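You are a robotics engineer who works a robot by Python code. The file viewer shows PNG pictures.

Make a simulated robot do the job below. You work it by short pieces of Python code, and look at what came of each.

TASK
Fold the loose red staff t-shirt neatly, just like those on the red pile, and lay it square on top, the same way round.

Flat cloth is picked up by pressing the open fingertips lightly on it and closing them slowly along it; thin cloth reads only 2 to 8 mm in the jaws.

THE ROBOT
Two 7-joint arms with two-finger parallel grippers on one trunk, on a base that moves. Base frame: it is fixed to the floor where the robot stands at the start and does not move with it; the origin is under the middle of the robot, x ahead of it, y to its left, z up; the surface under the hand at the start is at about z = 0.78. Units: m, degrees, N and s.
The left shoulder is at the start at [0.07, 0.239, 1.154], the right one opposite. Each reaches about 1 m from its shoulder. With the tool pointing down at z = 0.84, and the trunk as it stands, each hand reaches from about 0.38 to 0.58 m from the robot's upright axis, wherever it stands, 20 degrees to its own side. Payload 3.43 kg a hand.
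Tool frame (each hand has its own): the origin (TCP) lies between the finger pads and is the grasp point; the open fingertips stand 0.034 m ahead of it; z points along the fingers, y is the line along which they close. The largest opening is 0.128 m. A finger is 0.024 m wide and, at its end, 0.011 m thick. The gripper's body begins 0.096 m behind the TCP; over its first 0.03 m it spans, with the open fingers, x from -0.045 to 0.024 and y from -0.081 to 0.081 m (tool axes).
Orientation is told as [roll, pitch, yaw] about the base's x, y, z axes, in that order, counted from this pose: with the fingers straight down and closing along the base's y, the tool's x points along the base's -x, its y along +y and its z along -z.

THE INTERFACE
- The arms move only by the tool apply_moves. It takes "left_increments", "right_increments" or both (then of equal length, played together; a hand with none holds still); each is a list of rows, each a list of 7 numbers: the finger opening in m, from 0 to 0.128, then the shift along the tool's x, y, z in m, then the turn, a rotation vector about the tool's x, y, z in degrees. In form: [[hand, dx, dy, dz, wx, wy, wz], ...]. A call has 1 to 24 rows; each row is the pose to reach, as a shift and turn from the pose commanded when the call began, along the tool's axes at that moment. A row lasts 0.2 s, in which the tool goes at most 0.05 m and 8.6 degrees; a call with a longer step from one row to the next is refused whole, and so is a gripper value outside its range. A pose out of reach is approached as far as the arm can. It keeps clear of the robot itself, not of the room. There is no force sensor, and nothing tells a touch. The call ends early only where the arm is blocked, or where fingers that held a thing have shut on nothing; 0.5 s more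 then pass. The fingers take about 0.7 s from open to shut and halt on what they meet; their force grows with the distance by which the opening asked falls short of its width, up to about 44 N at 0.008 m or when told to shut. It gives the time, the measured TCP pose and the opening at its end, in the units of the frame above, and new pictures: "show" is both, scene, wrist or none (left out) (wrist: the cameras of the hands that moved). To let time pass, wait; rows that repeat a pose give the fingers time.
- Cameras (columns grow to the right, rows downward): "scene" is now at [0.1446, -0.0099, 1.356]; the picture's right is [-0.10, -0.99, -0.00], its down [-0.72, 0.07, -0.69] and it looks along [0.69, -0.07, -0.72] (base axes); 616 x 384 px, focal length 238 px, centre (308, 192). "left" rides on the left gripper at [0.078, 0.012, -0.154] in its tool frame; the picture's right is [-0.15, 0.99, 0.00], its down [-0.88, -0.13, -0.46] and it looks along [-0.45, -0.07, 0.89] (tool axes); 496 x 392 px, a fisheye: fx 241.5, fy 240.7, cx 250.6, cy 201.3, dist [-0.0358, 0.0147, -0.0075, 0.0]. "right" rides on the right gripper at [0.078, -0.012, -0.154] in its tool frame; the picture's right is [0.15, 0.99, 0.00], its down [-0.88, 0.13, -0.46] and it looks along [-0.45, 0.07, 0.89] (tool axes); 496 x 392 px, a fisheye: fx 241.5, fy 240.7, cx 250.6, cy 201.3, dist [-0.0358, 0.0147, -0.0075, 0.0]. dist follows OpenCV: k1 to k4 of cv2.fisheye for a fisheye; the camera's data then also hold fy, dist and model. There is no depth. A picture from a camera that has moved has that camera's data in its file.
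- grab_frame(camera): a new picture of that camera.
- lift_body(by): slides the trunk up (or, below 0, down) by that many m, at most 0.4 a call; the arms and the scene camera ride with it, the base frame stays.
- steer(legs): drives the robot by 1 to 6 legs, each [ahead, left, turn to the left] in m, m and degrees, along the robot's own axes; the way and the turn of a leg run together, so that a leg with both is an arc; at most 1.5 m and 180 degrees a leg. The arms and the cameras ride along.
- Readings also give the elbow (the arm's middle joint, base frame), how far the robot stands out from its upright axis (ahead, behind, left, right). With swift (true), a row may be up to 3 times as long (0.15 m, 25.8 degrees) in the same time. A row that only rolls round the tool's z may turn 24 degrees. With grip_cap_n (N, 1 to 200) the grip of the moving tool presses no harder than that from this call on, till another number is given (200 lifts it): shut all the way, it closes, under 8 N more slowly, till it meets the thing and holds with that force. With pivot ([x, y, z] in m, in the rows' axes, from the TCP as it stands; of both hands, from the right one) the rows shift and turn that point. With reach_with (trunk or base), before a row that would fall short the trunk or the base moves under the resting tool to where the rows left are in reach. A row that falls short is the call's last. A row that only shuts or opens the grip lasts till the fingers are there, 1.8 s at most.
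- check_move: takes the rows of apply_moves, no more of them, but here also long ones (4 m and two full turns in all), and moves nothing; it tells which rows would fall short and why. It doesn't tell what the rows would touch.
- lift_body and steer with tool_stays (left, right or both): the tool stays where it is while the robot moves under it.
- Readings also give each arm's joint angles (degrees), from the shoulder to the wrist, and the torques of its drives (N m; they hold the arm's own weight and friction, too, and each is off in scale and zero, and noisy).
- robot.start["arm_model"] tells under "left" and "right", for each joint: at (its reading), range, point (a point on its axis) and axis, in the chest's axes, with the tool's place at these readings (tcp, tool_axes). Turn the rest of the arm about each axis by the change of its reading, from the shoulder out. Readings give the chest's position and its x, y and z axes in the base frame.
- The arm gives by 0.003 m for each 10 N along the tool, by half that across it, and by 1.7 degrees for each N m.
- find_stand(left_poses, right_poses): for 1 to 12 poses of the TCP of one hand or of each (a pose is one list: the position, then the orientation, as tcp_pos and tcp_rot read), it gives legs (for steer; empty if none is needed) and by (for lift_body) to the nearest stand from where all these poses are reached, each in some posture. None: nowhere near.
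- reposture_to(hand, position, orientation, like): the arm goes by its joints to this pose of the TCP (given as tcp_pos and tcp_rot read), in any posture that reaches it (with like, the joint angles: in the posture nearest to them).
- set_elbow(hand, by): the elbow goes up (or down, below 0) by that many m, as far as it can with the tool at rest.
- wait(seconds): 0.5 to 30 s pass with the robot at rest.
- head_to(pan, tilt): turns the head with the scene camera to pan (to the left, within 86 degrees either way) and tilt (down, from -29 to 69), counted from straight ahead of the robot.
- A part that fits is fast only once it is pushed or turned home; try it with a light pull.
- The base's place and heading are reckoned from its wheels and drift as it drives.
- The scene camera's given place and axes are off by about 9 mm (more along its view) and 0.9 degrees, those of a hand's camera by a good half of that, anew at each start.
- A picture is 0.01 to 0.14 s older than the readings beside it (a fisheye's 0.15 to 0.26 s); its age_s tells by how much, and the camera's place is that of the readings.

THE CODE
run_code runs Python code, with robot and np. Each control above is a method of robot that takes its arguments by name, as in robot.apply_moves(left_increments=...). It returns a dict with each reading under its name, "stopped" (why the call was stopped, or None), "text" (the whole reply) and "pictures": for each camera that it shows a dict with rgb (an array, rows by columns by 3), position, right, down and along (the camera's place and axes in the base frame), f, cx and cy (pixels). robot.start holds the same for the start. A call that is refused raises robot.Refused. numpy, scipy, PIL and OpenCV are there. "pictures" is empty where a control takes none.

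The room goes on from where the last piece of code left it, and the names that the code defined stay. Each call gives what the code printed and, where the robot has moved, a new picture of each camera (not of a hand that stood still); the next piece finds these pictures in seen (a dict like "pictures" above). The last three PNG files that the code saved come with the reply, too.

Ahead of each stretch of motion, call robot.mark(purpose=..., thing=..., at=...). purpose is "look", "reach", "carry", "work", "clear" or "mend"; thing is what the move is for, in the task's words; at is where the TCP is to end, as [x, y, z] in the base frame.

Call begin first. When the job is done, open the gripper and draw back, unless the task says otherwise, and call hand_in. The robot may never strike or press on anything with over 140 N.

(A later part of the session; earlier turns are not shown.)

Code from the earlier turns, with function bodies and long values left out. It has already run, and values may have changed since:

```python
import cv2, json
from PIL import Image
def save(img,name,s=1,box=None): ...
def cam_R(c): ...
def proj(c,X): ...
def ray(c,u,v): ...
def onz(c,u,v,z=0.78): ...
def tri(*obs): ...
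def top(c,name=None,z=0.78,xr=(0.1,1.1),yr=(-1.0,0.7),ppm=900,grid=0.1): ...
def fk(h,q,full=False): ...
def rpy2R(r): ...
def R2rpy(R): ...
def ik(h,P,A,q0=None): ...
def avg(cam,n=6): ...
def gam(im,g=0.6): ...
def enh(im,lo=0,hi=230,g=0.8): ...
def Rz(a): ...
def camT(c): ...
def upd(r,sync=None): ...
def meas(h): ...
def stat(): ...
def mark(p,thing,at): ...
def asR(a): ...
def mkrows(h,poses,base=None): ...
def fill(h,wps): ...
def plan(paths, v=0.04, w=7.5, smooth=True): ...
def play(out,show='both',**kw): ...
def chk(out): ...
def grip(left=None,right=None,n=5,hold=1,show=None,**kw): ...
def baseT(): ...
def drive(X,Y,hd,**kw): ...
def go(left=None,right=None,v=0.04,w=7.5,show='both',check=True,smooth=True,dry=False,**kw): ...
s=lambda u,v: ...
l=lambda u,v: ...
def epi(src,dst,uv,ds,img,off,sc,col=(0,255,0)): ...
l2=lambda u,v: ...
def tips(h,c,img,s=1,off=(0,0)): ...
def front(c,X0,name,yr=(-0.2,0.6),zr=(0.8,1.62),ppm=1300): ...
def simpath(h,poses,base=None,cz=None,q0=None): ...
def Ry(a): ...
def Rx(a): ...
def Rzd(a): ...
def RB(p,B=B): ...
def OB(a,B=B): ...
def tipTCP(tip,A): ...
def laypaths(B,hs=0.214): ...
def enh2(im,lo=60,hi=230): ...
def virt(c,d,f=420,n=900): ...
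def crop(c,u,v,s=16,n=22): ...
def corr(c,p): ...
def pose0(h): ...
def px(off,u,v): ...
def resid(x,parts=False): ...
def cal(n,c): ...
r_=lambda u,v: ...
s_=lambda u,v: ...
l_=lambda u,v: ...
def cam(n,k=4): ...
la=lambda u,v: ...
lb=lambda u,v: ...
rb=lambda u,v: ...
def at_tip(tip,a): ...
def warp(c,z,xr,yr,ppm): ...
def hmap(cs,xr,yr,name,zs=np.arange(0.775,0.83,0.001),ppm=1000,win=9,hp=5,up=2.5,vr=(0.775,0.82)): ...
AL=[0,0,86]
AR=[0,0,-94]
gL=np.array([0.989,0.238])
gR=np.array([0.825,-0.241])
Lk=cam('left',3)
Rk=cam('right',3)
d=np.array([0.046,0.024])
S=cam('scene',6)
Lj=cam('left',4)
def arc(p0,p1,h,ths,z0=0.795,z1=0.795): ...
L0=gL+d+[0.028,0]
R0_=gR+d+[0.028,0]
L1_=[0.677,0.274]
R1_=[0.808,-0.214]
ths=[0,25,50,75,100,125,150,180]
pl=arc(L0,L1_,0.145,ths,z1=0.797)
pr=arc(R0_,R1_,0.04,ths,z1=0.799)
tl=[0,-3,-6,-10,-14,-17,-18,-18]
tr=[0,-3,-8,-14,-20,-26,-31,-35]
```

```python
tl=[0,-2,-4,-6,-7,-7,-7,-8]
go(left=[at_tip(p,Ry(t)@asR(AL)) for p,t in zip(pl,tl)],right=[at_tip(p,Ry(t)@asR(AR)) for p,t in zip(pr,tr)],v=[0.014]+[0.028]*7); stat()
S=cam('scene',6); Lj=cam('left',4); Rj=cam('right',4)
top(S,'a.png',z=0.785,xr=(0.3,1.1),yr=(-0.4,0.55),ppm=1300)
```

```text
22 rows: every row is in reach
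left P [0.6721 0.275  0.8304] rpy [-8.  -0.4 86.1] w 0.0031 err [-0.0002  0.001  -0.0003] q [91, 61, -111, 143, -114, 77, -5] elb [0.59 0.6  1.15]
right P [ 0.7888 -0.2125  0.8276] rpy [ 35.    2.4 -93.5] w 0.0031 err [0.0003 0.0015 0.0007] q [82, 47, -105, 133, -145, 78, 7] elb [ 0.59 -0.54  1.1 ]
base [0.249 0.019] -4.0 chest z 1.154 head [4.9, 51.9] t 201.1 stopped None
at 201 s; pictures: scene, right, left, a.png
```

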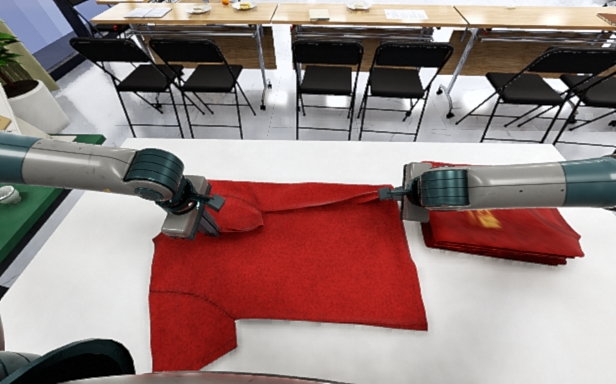

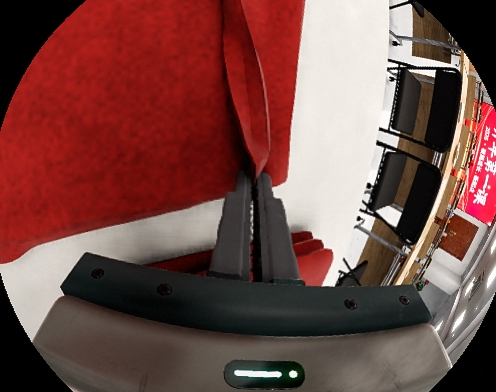

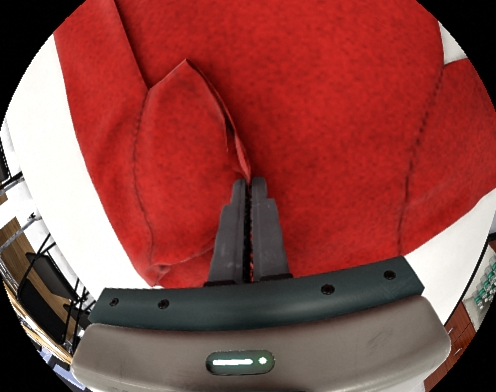

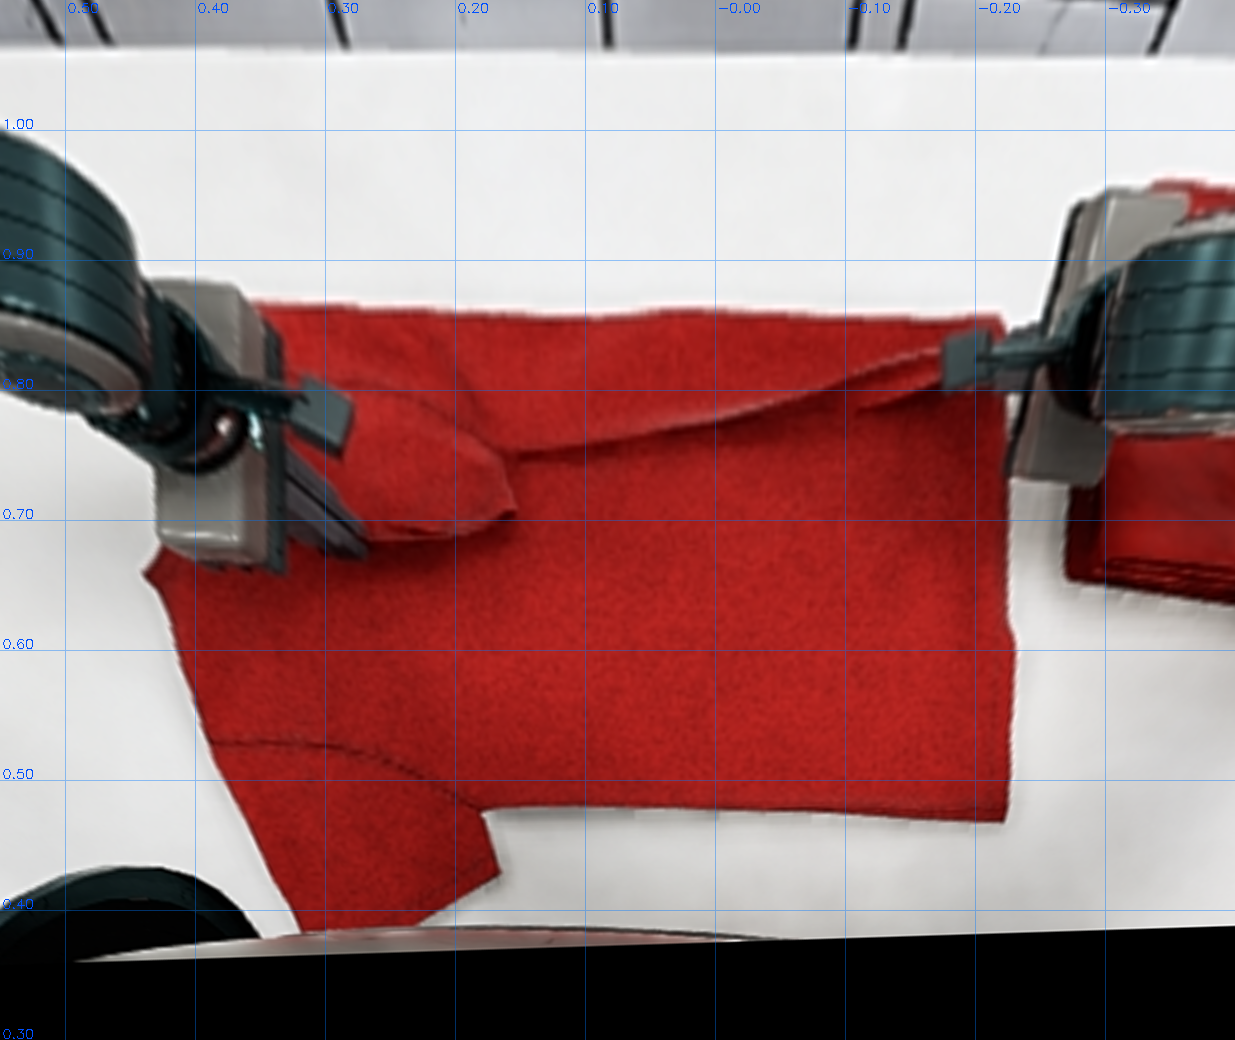

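```python
Image.fromarray(gam(np.hstack([top(Lj,z=0.788,xr=(0.6,0.92),yr=(0.02,0.46),ppm=1900,grid=0.05),top(Rj,z=0.788,xr=(0.6,0.92),yr=(-0.28,0.02),ppm=1900,grid=0.05)]),0.7)).save('a.png')
save(enh2(Lj['rgb'],40,210),'b.png',4,(40,0,300,300))
```

```text
at 201 s; pictures: a.png, b.png
```

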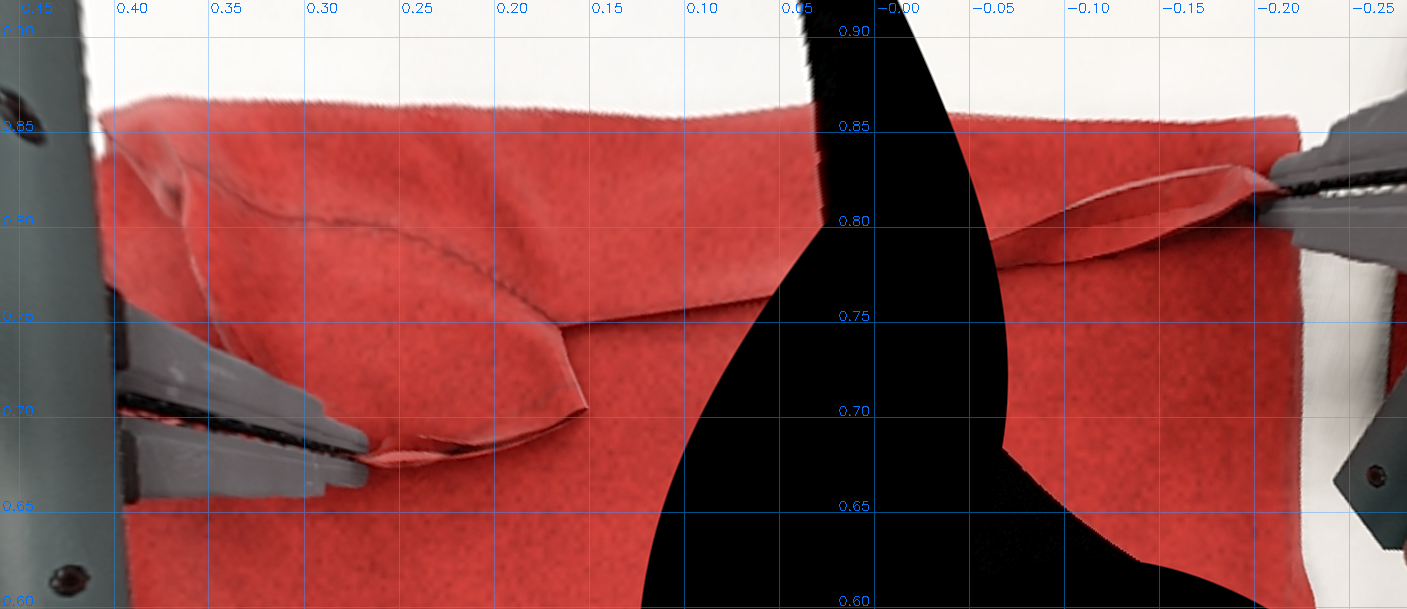

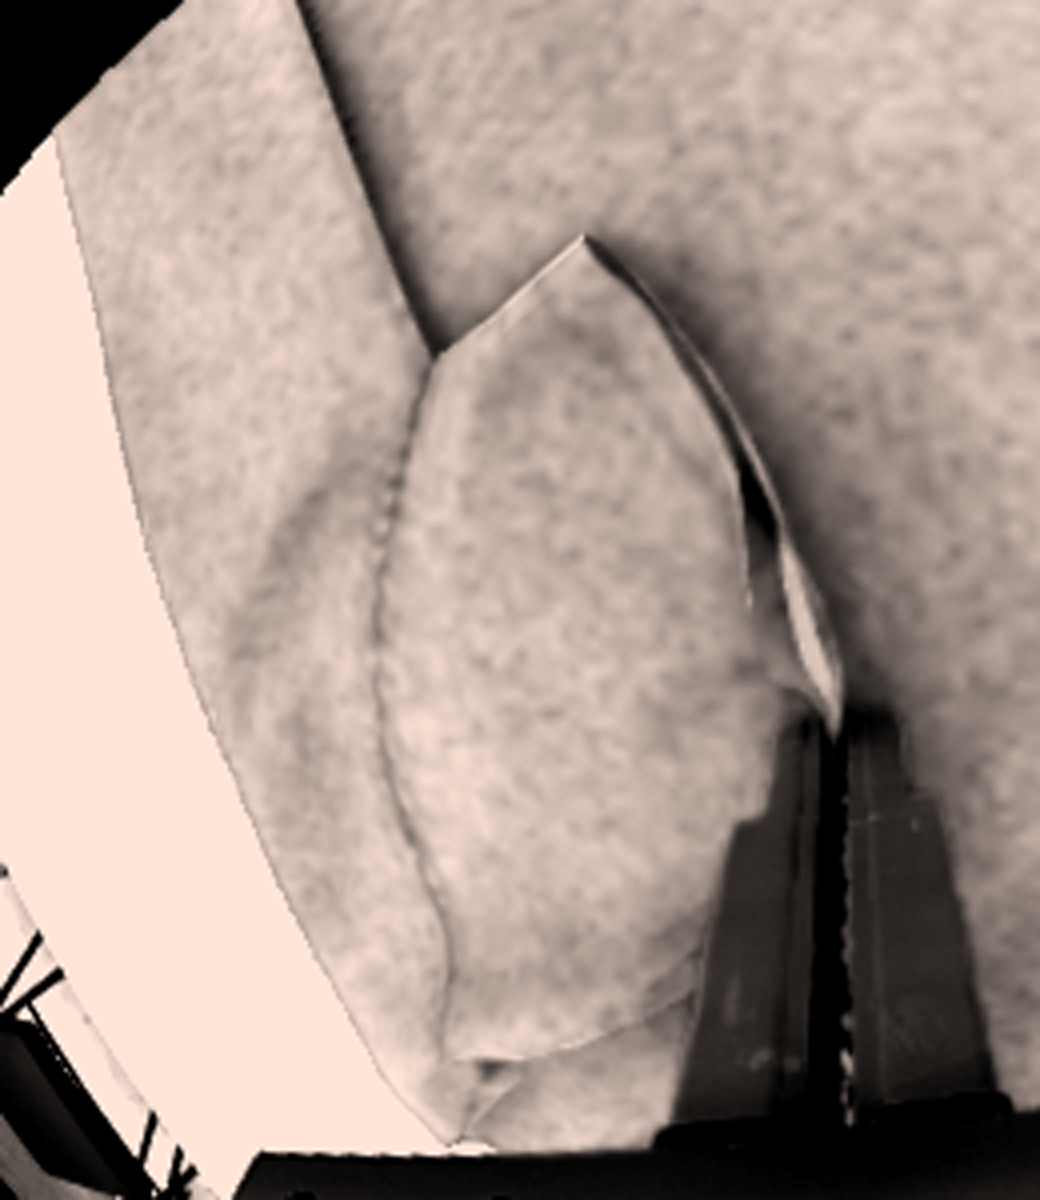

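```python
ALf=Ry(-8)@asR(AL); ARf=Ry(-35)@asR(AR)
go(right=[at_tip([0.796,-0.214,0.797],ARf)],v=0.012,show=None)
mark('clear','far side of the t-shirt',[0.64,0.275,0.91])
grip(left=0.02,right=0.02,n=2,hold=1)
kw=dict(left=[at_tip([0.66,0.274,0.805],Ry(-4)@asR(AL)),at_tip([0.635,0.274,0.82],Ry(3)@asR(AL)),at_tip([0.625,0.275,0.88],Ry(8)@asR(AL))],
   right=[at_tip([0.772,-0.214,0.805],Ry(-30)@asR(AR)),at_tip([0.74,-0.214,0.82],Ry(-20)@asR(AR)),at_tip([0.68,-0.215,0.88],Ry(0)@asR(AR))],v=[0.018,0.022,0.035])
go(**kw); stat()
S=cam('scene',4); Lj=cam('left',4); Rj=cam('right',4)
Image.fromarray(gam(np.hstack([top(Lj,z=0.788,xr=(0.4,0.92),yr=(0.02,0.46),ppm=1900,grid=0.05),top(Rj,z=0.788,xr=(0.4,0.92),yr=(-0.28,0.02),ppm=1900,grid=0.05)]),0.7)).save('a.png')
```

```text
2 rows: every row is in reach
6 rows: every row is in reach
left P [0.6294 0.2764 0.9132] rpy [ 7.7  0.7 86.2] w 0.0203 err [-0.0003  0.0014 -0.0005] q [103, 62, -106, 142, -82, 83, -12] elb [0.58 0.6  1.19]
right P [ 0.6794 -0.2135  0.914 ] rpy [  0.1  -0.1 -94.1] w 0.0203 err [-0.0006  0.0015  0.    ] q [98, 48, -99, 133, -89, 84, -5] elb [ 0.59 -0.54  1.19]
base [0.249 0.019] -4.0 chest z 1.1513 head [4.9, 51.9] t 214.2 stopped None
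at 214 s; pictures: scene, right, left, a.png
```

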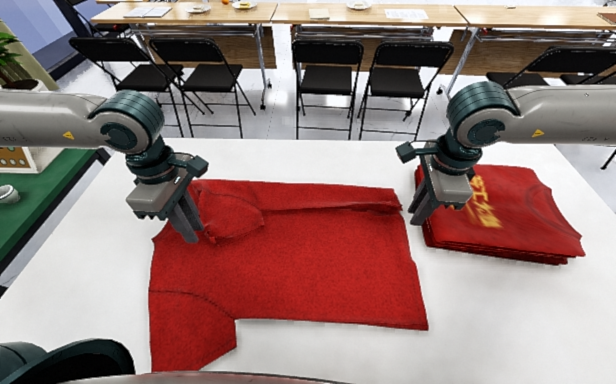

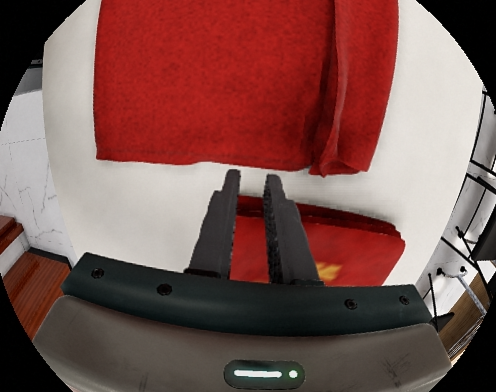

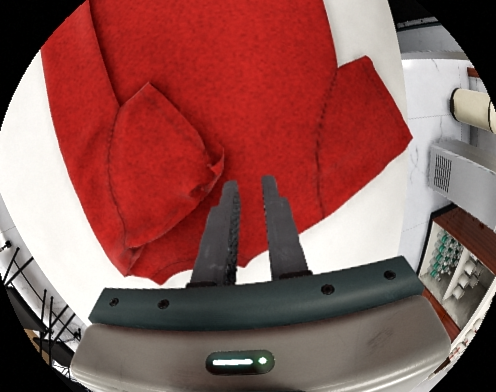

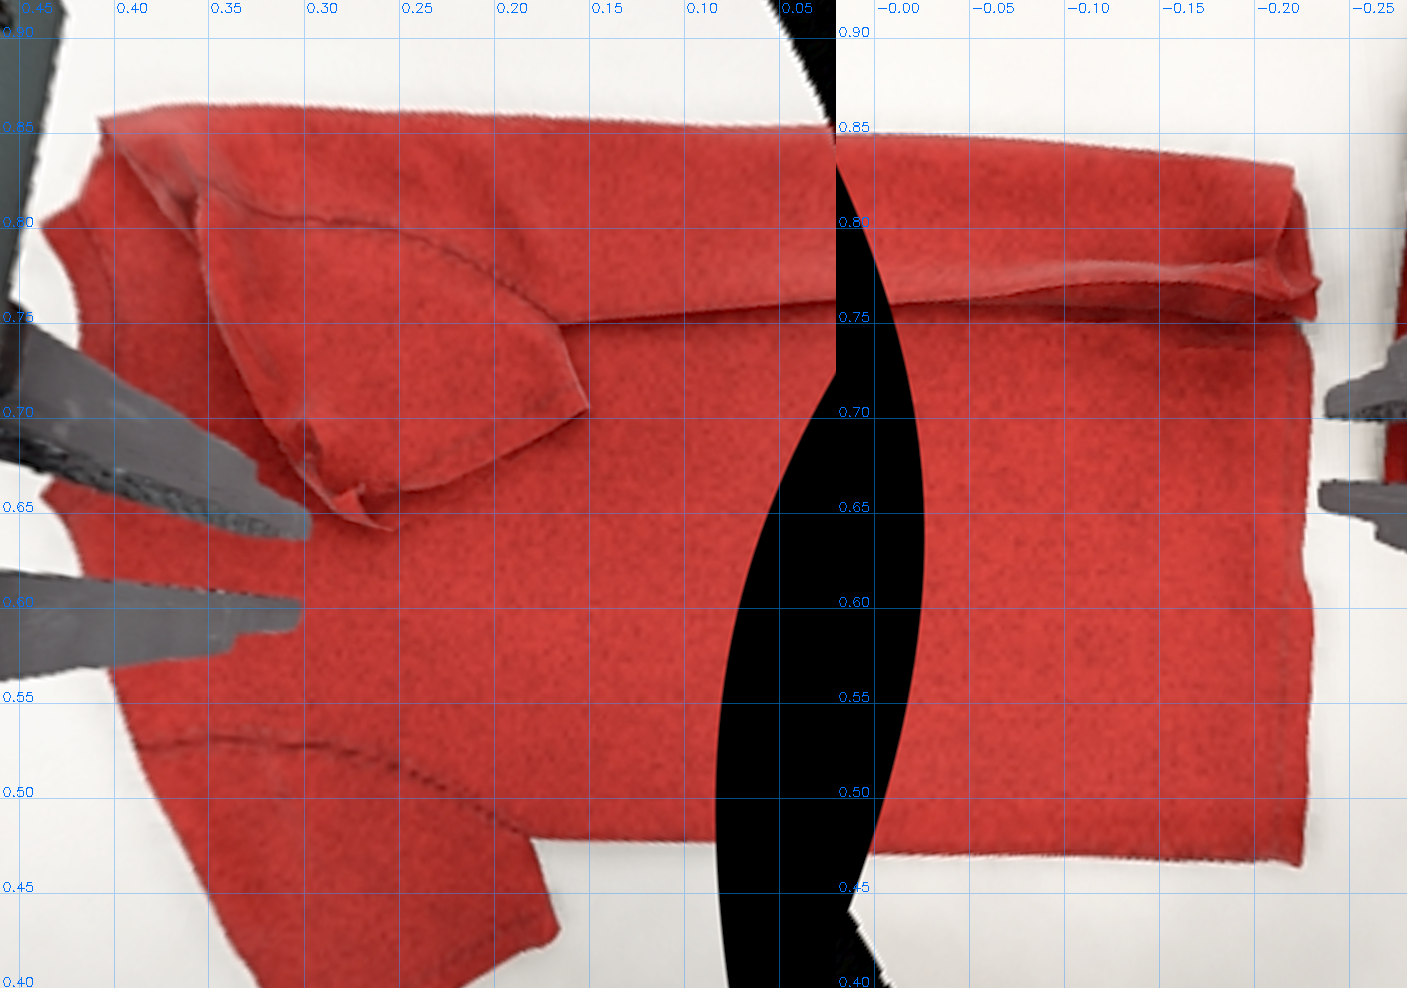

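```python
S=cam('scene',8); Rj=cam('right',8); Lj=cam('left',8)
save(enh2(Rj['rgb'],30,200),'a.png',7,(270,0,420,195))
Z,Q=hmap([Rj,S],(0.68,0.88),(-0.25,0.0),'b.png',up=5,win=6,hp=5)
Z,Q=hmap([Lj,S],(0.6,0.9),(0.1,0.46),'c.png',up=3.6,win=7,hp=5)
```

```text
at 214 s; pictures: a.png, b.png, c.png
```

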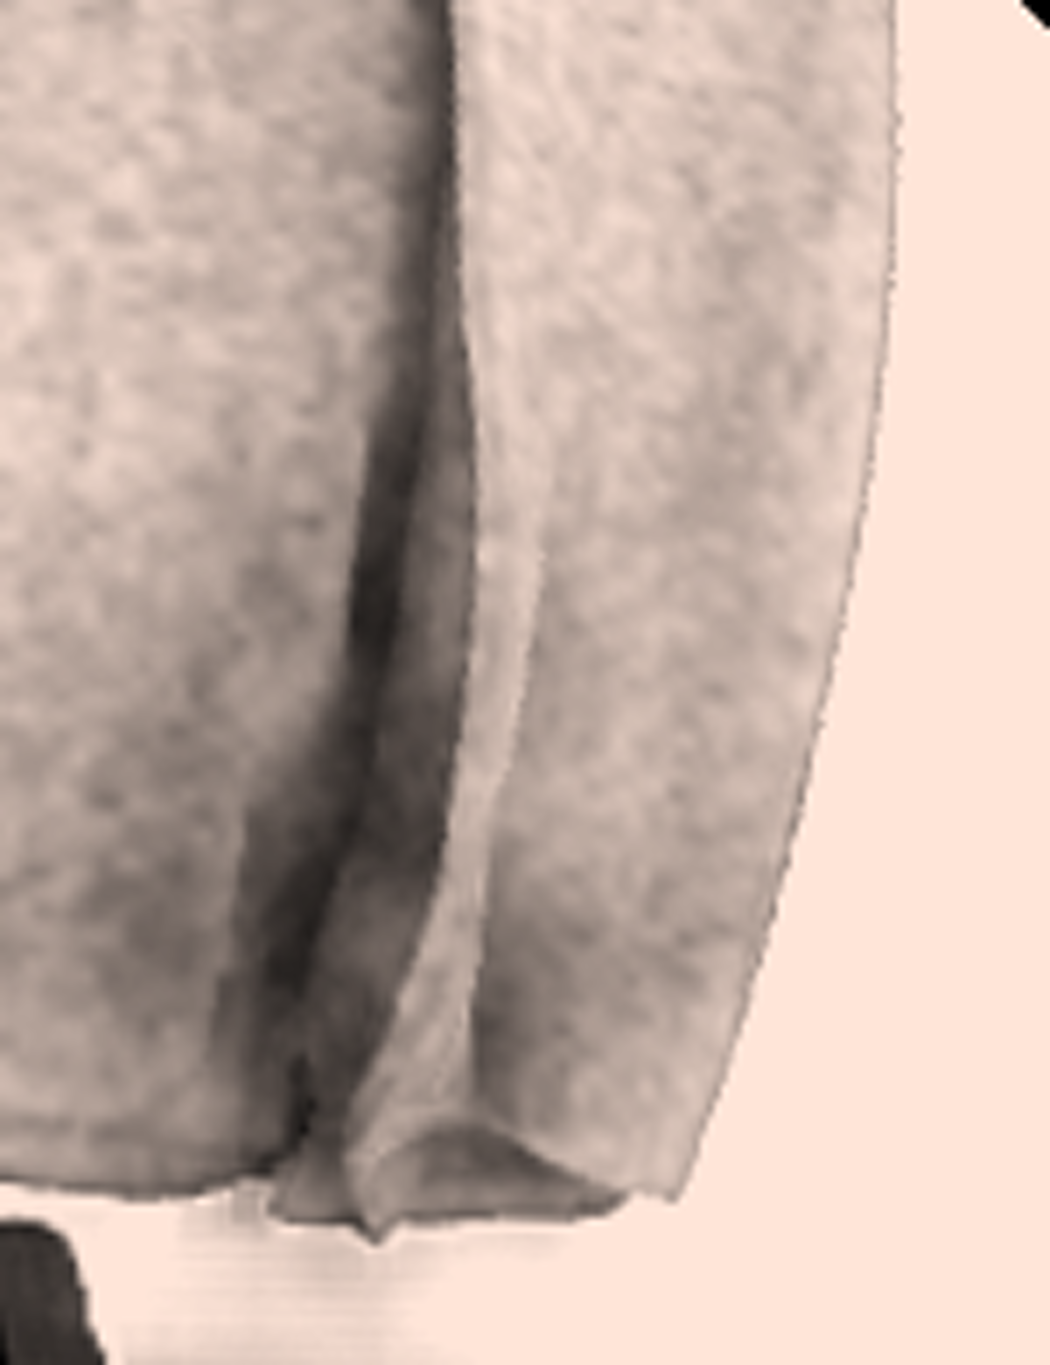

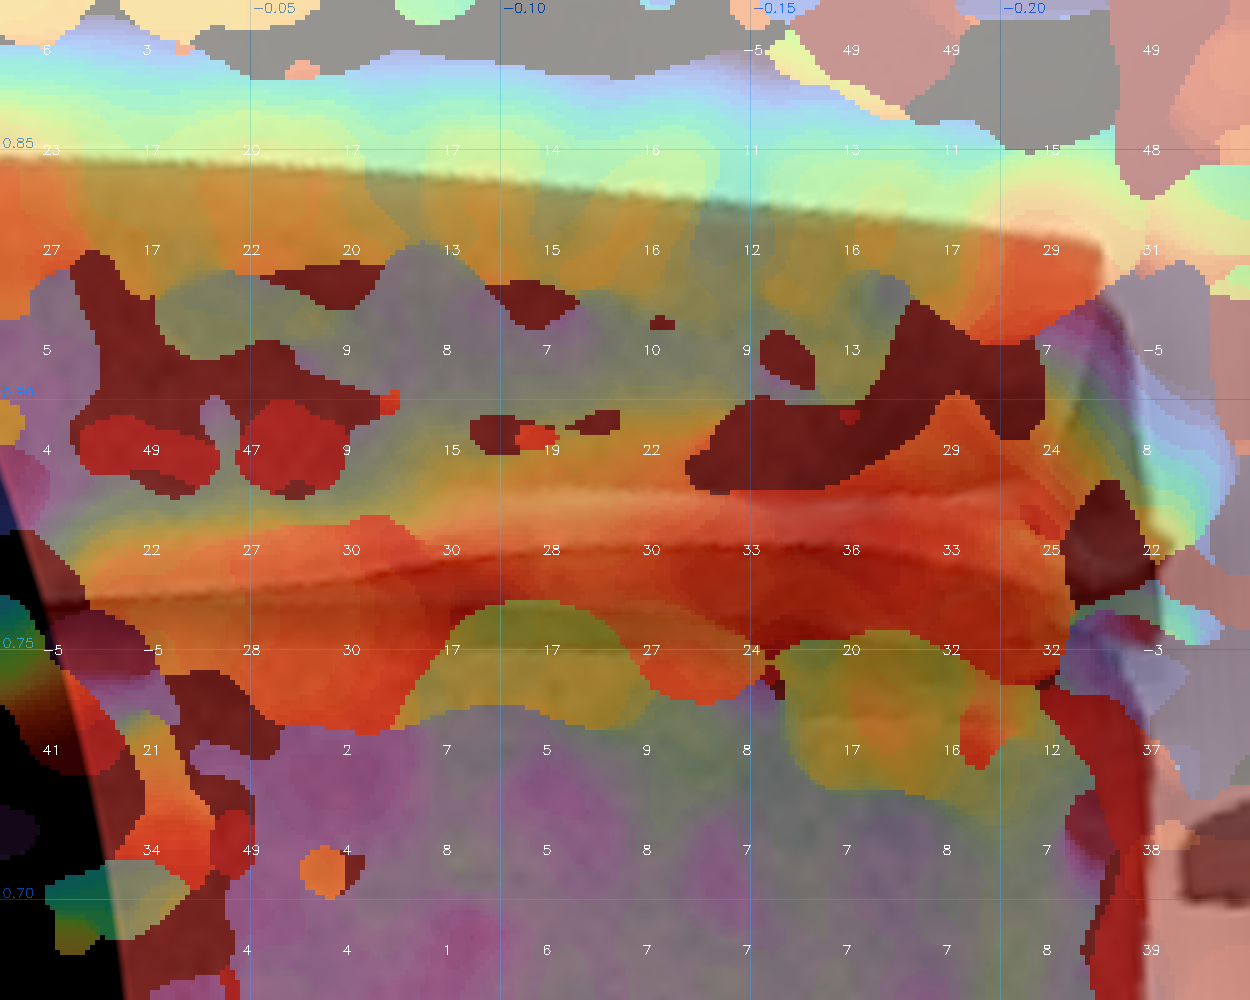

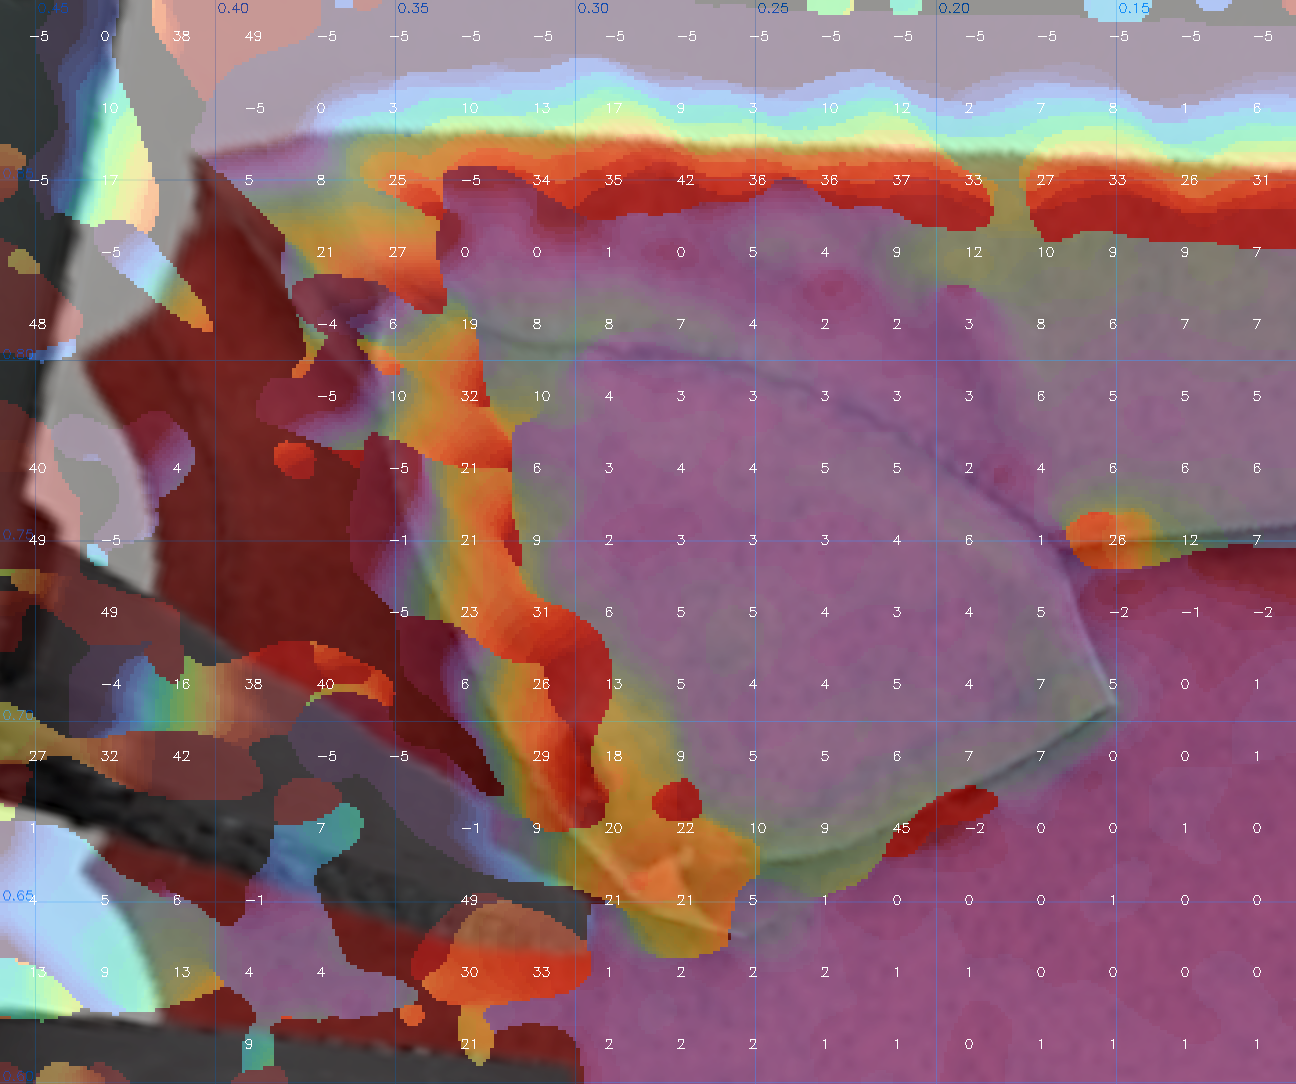

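```python
mark('work','folded far side',[0.755,-0.125,0.82])
A1=[0,0,112]; A2=[0,0,-4]
kw=dict(left=[at_tip([0.725,0.275,0.835],A1)+(0.085,),at_tip([0.727,0.28,0.7925],A1),at_tip([0.716,0.307,0.7885],A1),at_tip([0.708,0.327,0.788],A1),at_tip([0.70,0.33,0.85],A1)],
  right=[at_tip([0.805,-0.135,0.835],A2)+(0.115,),at_tip([0.805,-0.135,0.796],A2),at_tip([0.778,-0.135,0.7905],A2),at_tip([0.757,-0.135,0.789],A2),at_tip([0.75,-0.14,0.85],A2)],v=[0.04,0.02,0.014,0.014,0.03],w=8.3)
go(**kw); stat()
S=cam('scene',6); Rj=cam('right',6); Lj=cam('left',6)
Image.fromarray(gam(np.hstack([top(Lj,z=0.788,xr=(0.55,0.92),yr=(0.1,0.46),ppm=1900,grid=0.05),top(Rj,z=0.788,xr=(0.55,0.92),yr=(-0.28,0.1),ppm=1900,grid=0.05)]),0.7)).save('a.png')
```

```text
19 rows: every row is in reach
left P [0.6995 0.3306 0.8841] rpy [-1.000e-01  1.000e-01  1.121e+02] w 0.0853 err [-0.0005  0.0006  0.0001] q [101, 68, -109, 134, -94, 81, 1] elb [0.55 0.63 1.18]
right P [ 0.7493 -0.1388  0.8846] rpy [-0.3  0.1 -4.1] w 0.1154 err [-0.0007  0.0012  0.0006] q [94, 34, -99, 119, -91, 82, -95] elb [ 0.66 -0.46  1.17]
base [0.249 0.019] -4.0 chest z 1.1516 head [4.9, 51.9] t 219.5 stopped None
at 220 s; pictures: scene, right, left, a.png
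```

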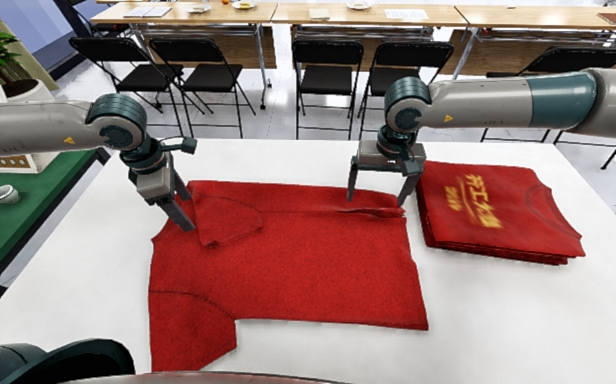

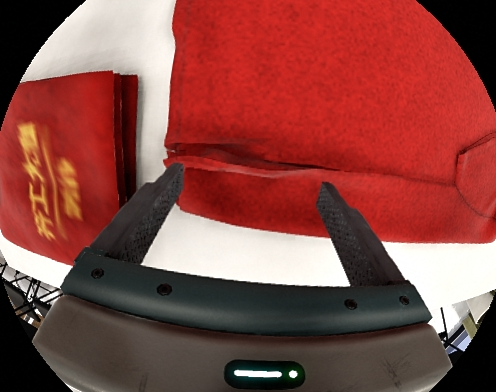

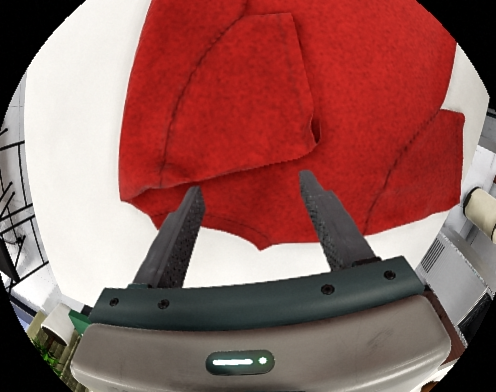

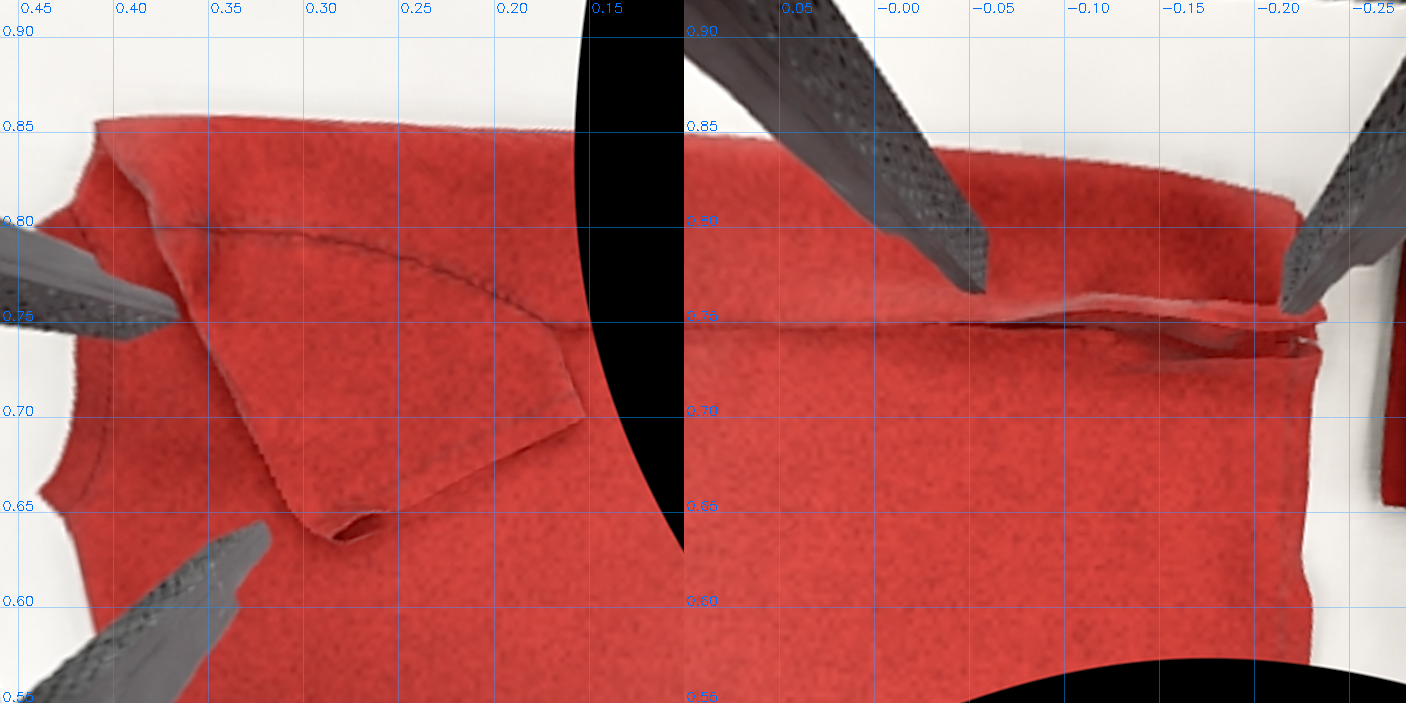

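```python
save(enh2(Rj['rgb'],20,200),'a.png',8,(150,120,330,240))
save(enh2(S['rgb'],20,190),'b.png',12,(320,175,425,245))
Z,Q=hmap([Rj,S],(0.68,0.88),(-0.25,0.0),'c.png',up=5,win=5,hp=5)
```

```text
at 220 s; pictures: a.png, b.png, c.png
```

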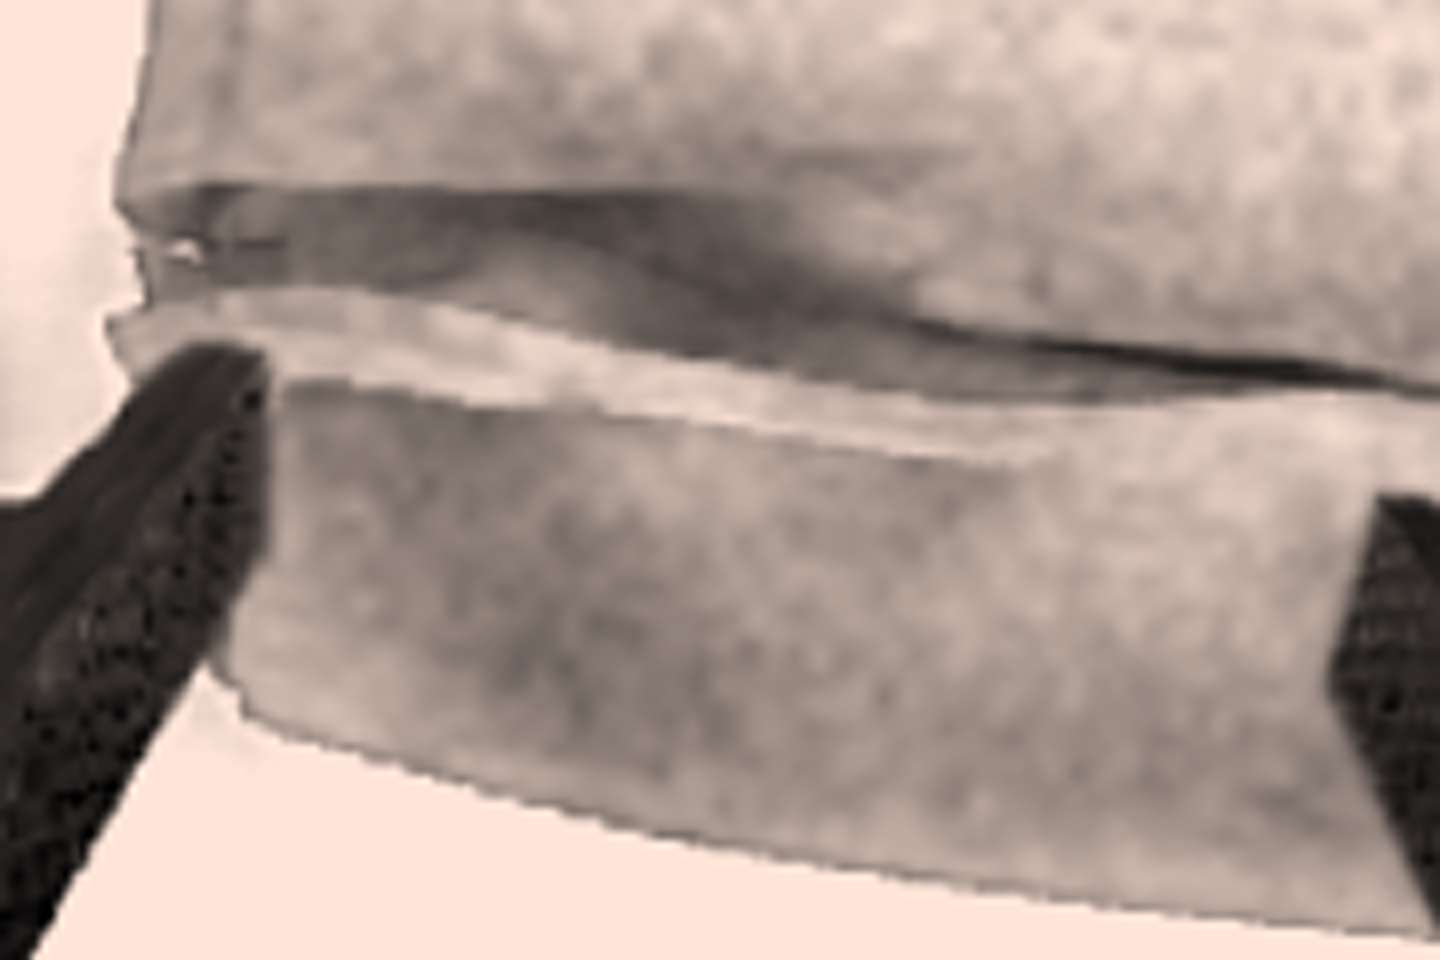

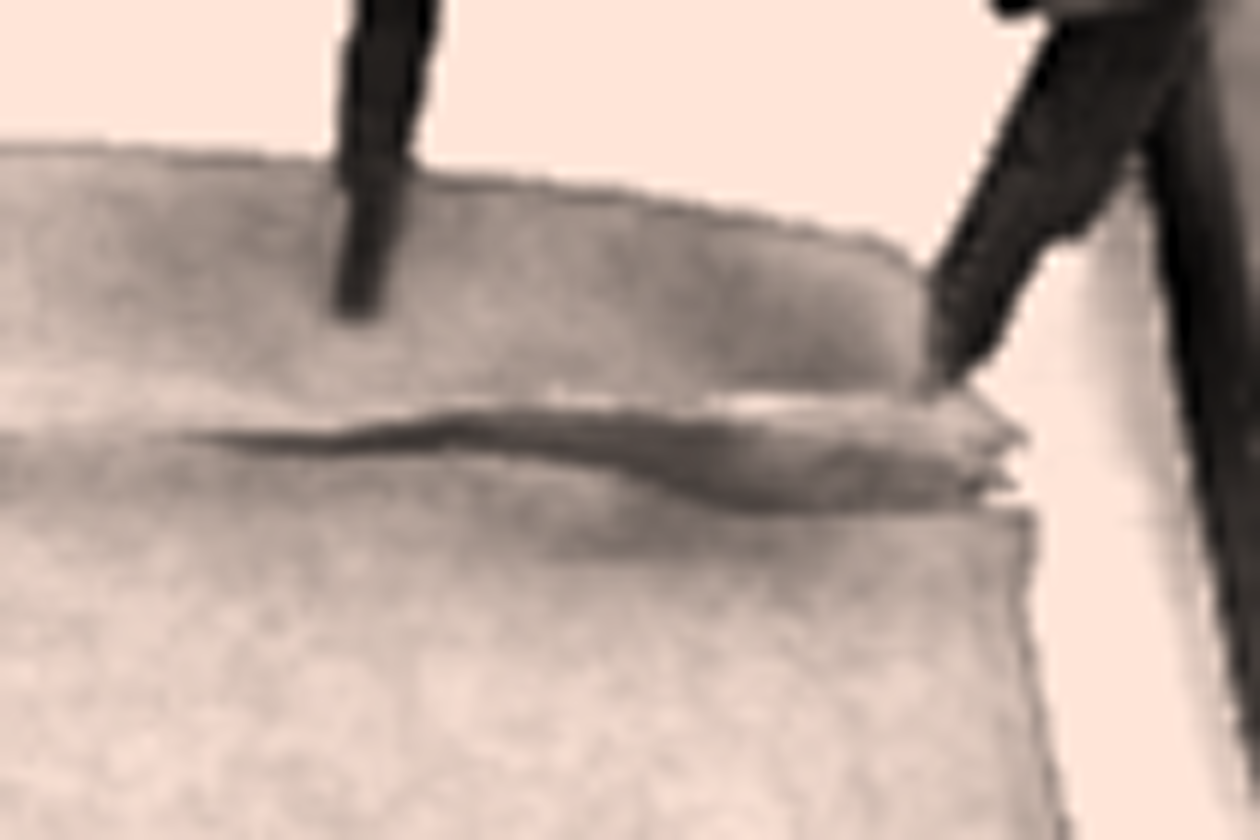

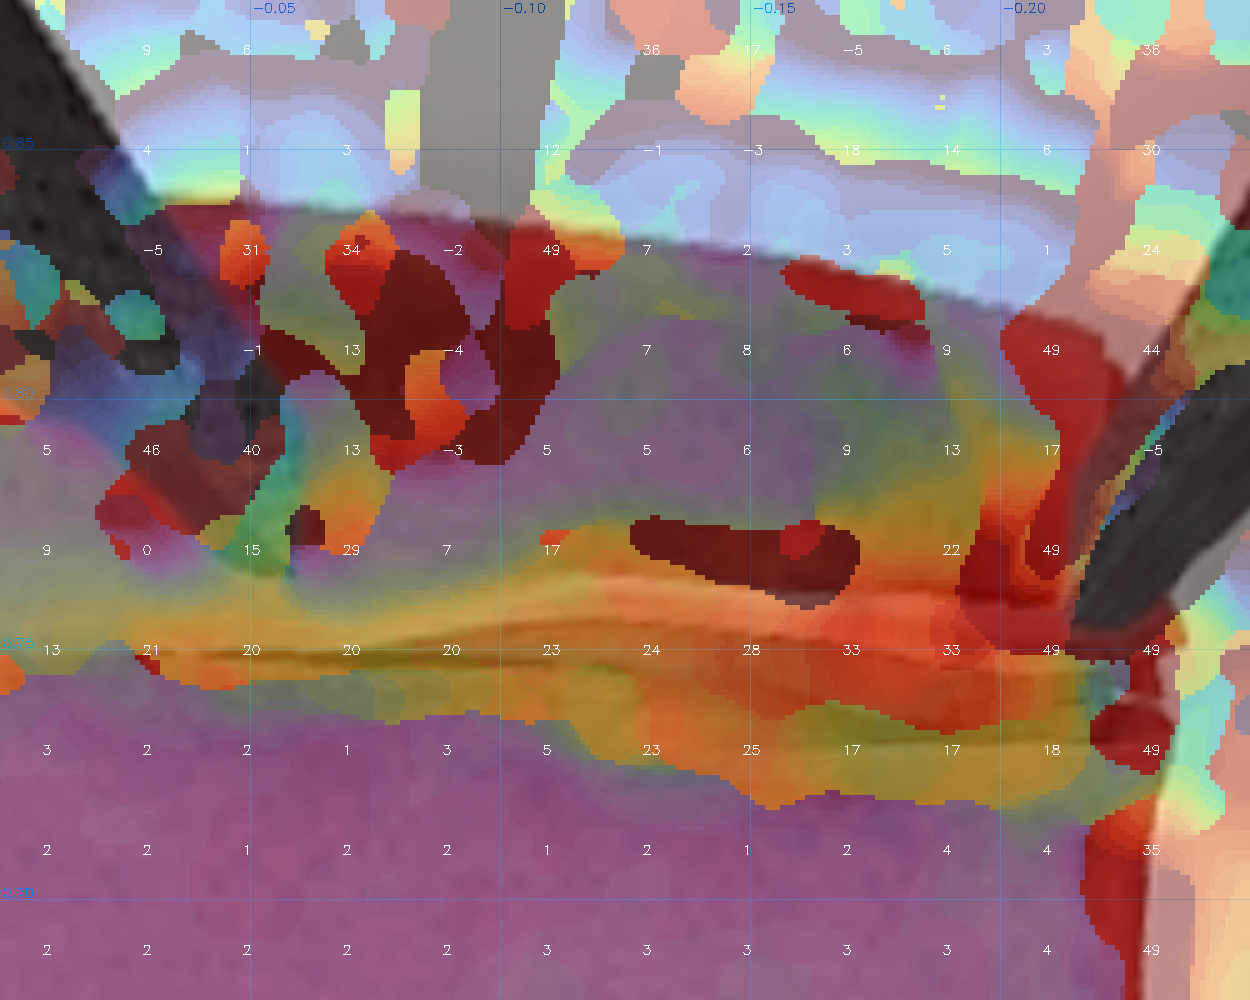

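```python
mark('mend','folded far side',[0.785,-0.197,0.816])
A1=[0,0,45]; A2=[0,0,-92]
go(left=[at_tip([0.66,0.15,0.87],[0,0,80]),at_tip([0.62,-0.09,0.83],A1)+(0.08,),at_tip([0.62,-0.095,0.7795],A1)],
   right=[at_tip([0.77,-0.17,0.87],[0,0,-40])+(0.06,),at_tip([0.793,-0.197,0.83],A2)+(0.0,),at_tip([0.793,-0.197,0.7825],A2)],v=[0.04,0.04,0.018],w=8.3,show=None); stat()
go(right=[at_tip([0.82,-0.197,0.7825],A2)],v=0.01); stat()
Rj=cam('right',4); S=cam('scene',4)
save(enh2(Rj['rgb'],20,200),'a.png',3)
```

```text
14 rows: every row is in reach
left P [ 0.6197 -0.0959  0.8163] rpy [-0.1 -0.1 45.3] w 0.0793 err [-0.0003 -0.0009  0.0028] q [90, 0, -106, 117, -98, 76, -13] elb [0.76 0.2  1.14]
right P [ 0.7927 -0.1974  0.8201] rpy [  0.    0.1 -92.1] w 0.0 err [-0.0003 -0.0004  0.0036] q [88, 39, -102, 110, -96, 78, -20] elb [ 0.64 -0.49  1.13]
base [0.249 0.019] -4.0 chest z 1.1536 head [4.9, 51.9] t 222.8 stopped None
3 rows: every row is in reach
left P [ 0.6198 -0.0959  0.8163] rpy [-0.1 -0.1 45.3] w 0.0793 err [-0.0002 -0.0009  0.0028] q [90, 0, -106, 117, -98, 76, -13] elb [0.76 0.2  1.14]
right P [ 0.8185 -0.1974  0.82  ] rpy [ -0.1   0.1 -92.1] w 0.0 err [-0.0015 -0.0004  0.0035] q [88, 37, -102, 105, -95, 78, -23] elb [ 0.65 -0.48  1.13]
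base [0.249 0.019] -4.0 chest z 1.1532 head [4.9, 51.9] t 224.0 stopped None
at 224 s; pictures: scene, right, left, a.png
```

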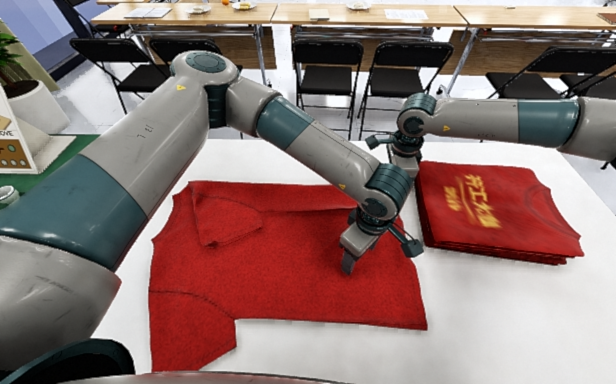

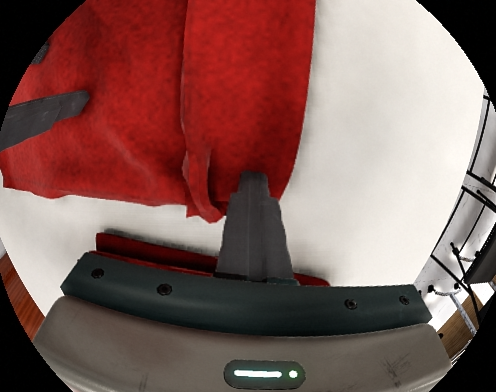

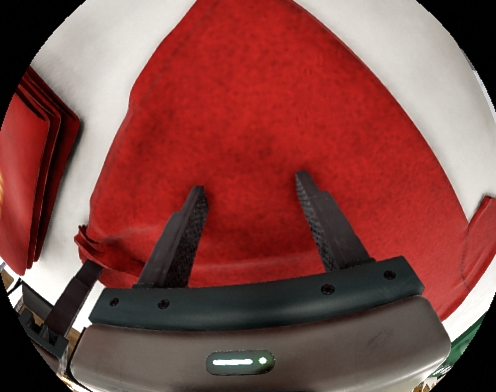

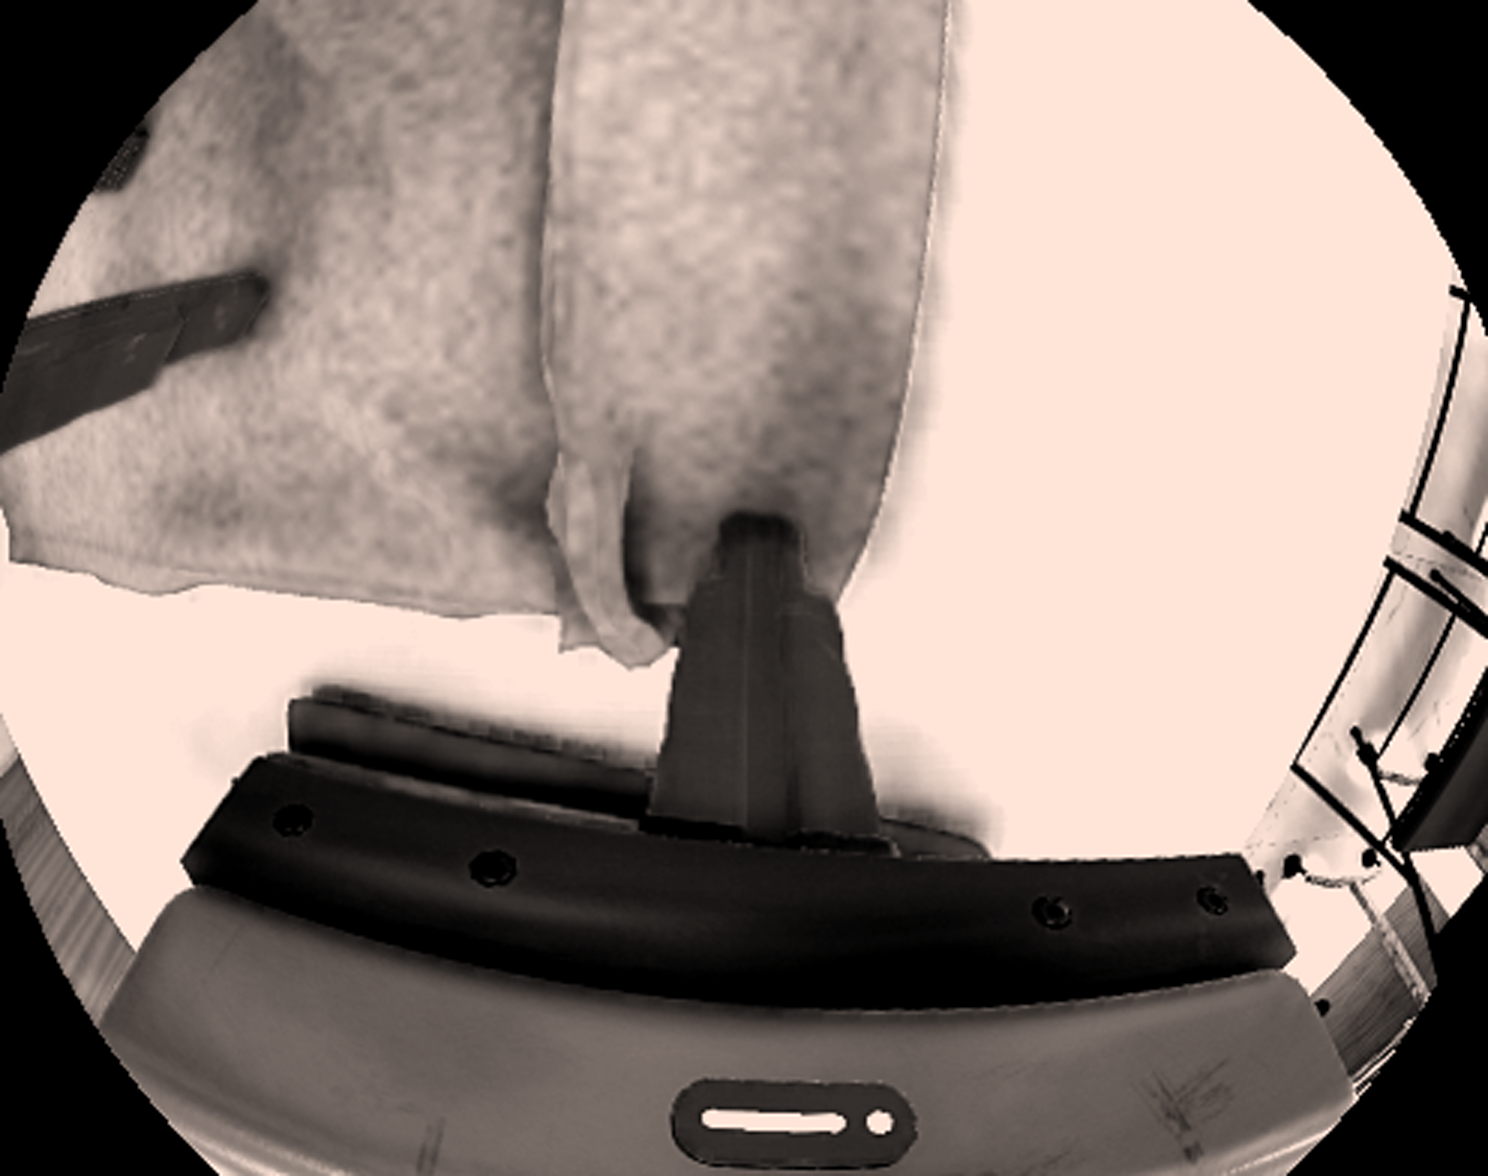

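```python
stat()
c=cam('scene',3); save(c['rgb'],'s.png',2)
cr=cam('right',3); save(cr['rgb'],'r.png',2)
cl=cam('left',3); save(cl['rgb'],'l.png',2)
```

```text
left P [ 0.6198 -0.0959  0.8163] rpy [-0.1 -0.1 45.3] w 0.0793 err [-0.0002 -0.0009  0.0028] q [90, 0, -106, 117, -98, 76, -13] elb [0.76 0.2  1.14]
right P [ 0.8185 -0.1974  0.82  ] rpy [ -0.1   0.1 -92.1] w 0.0 err [-0.0015 -0.0004  0.0035] q [88, 37, -102, 105, -95, 78, -23] elb [ 0.65 -0.48  1.13]
base [0.249 0.019] -4.0 chest z 1.1532 head [4.9, 51.9] t 224.0 stopped None
at 224 s; pictures: s.png, r.png, l.png
```

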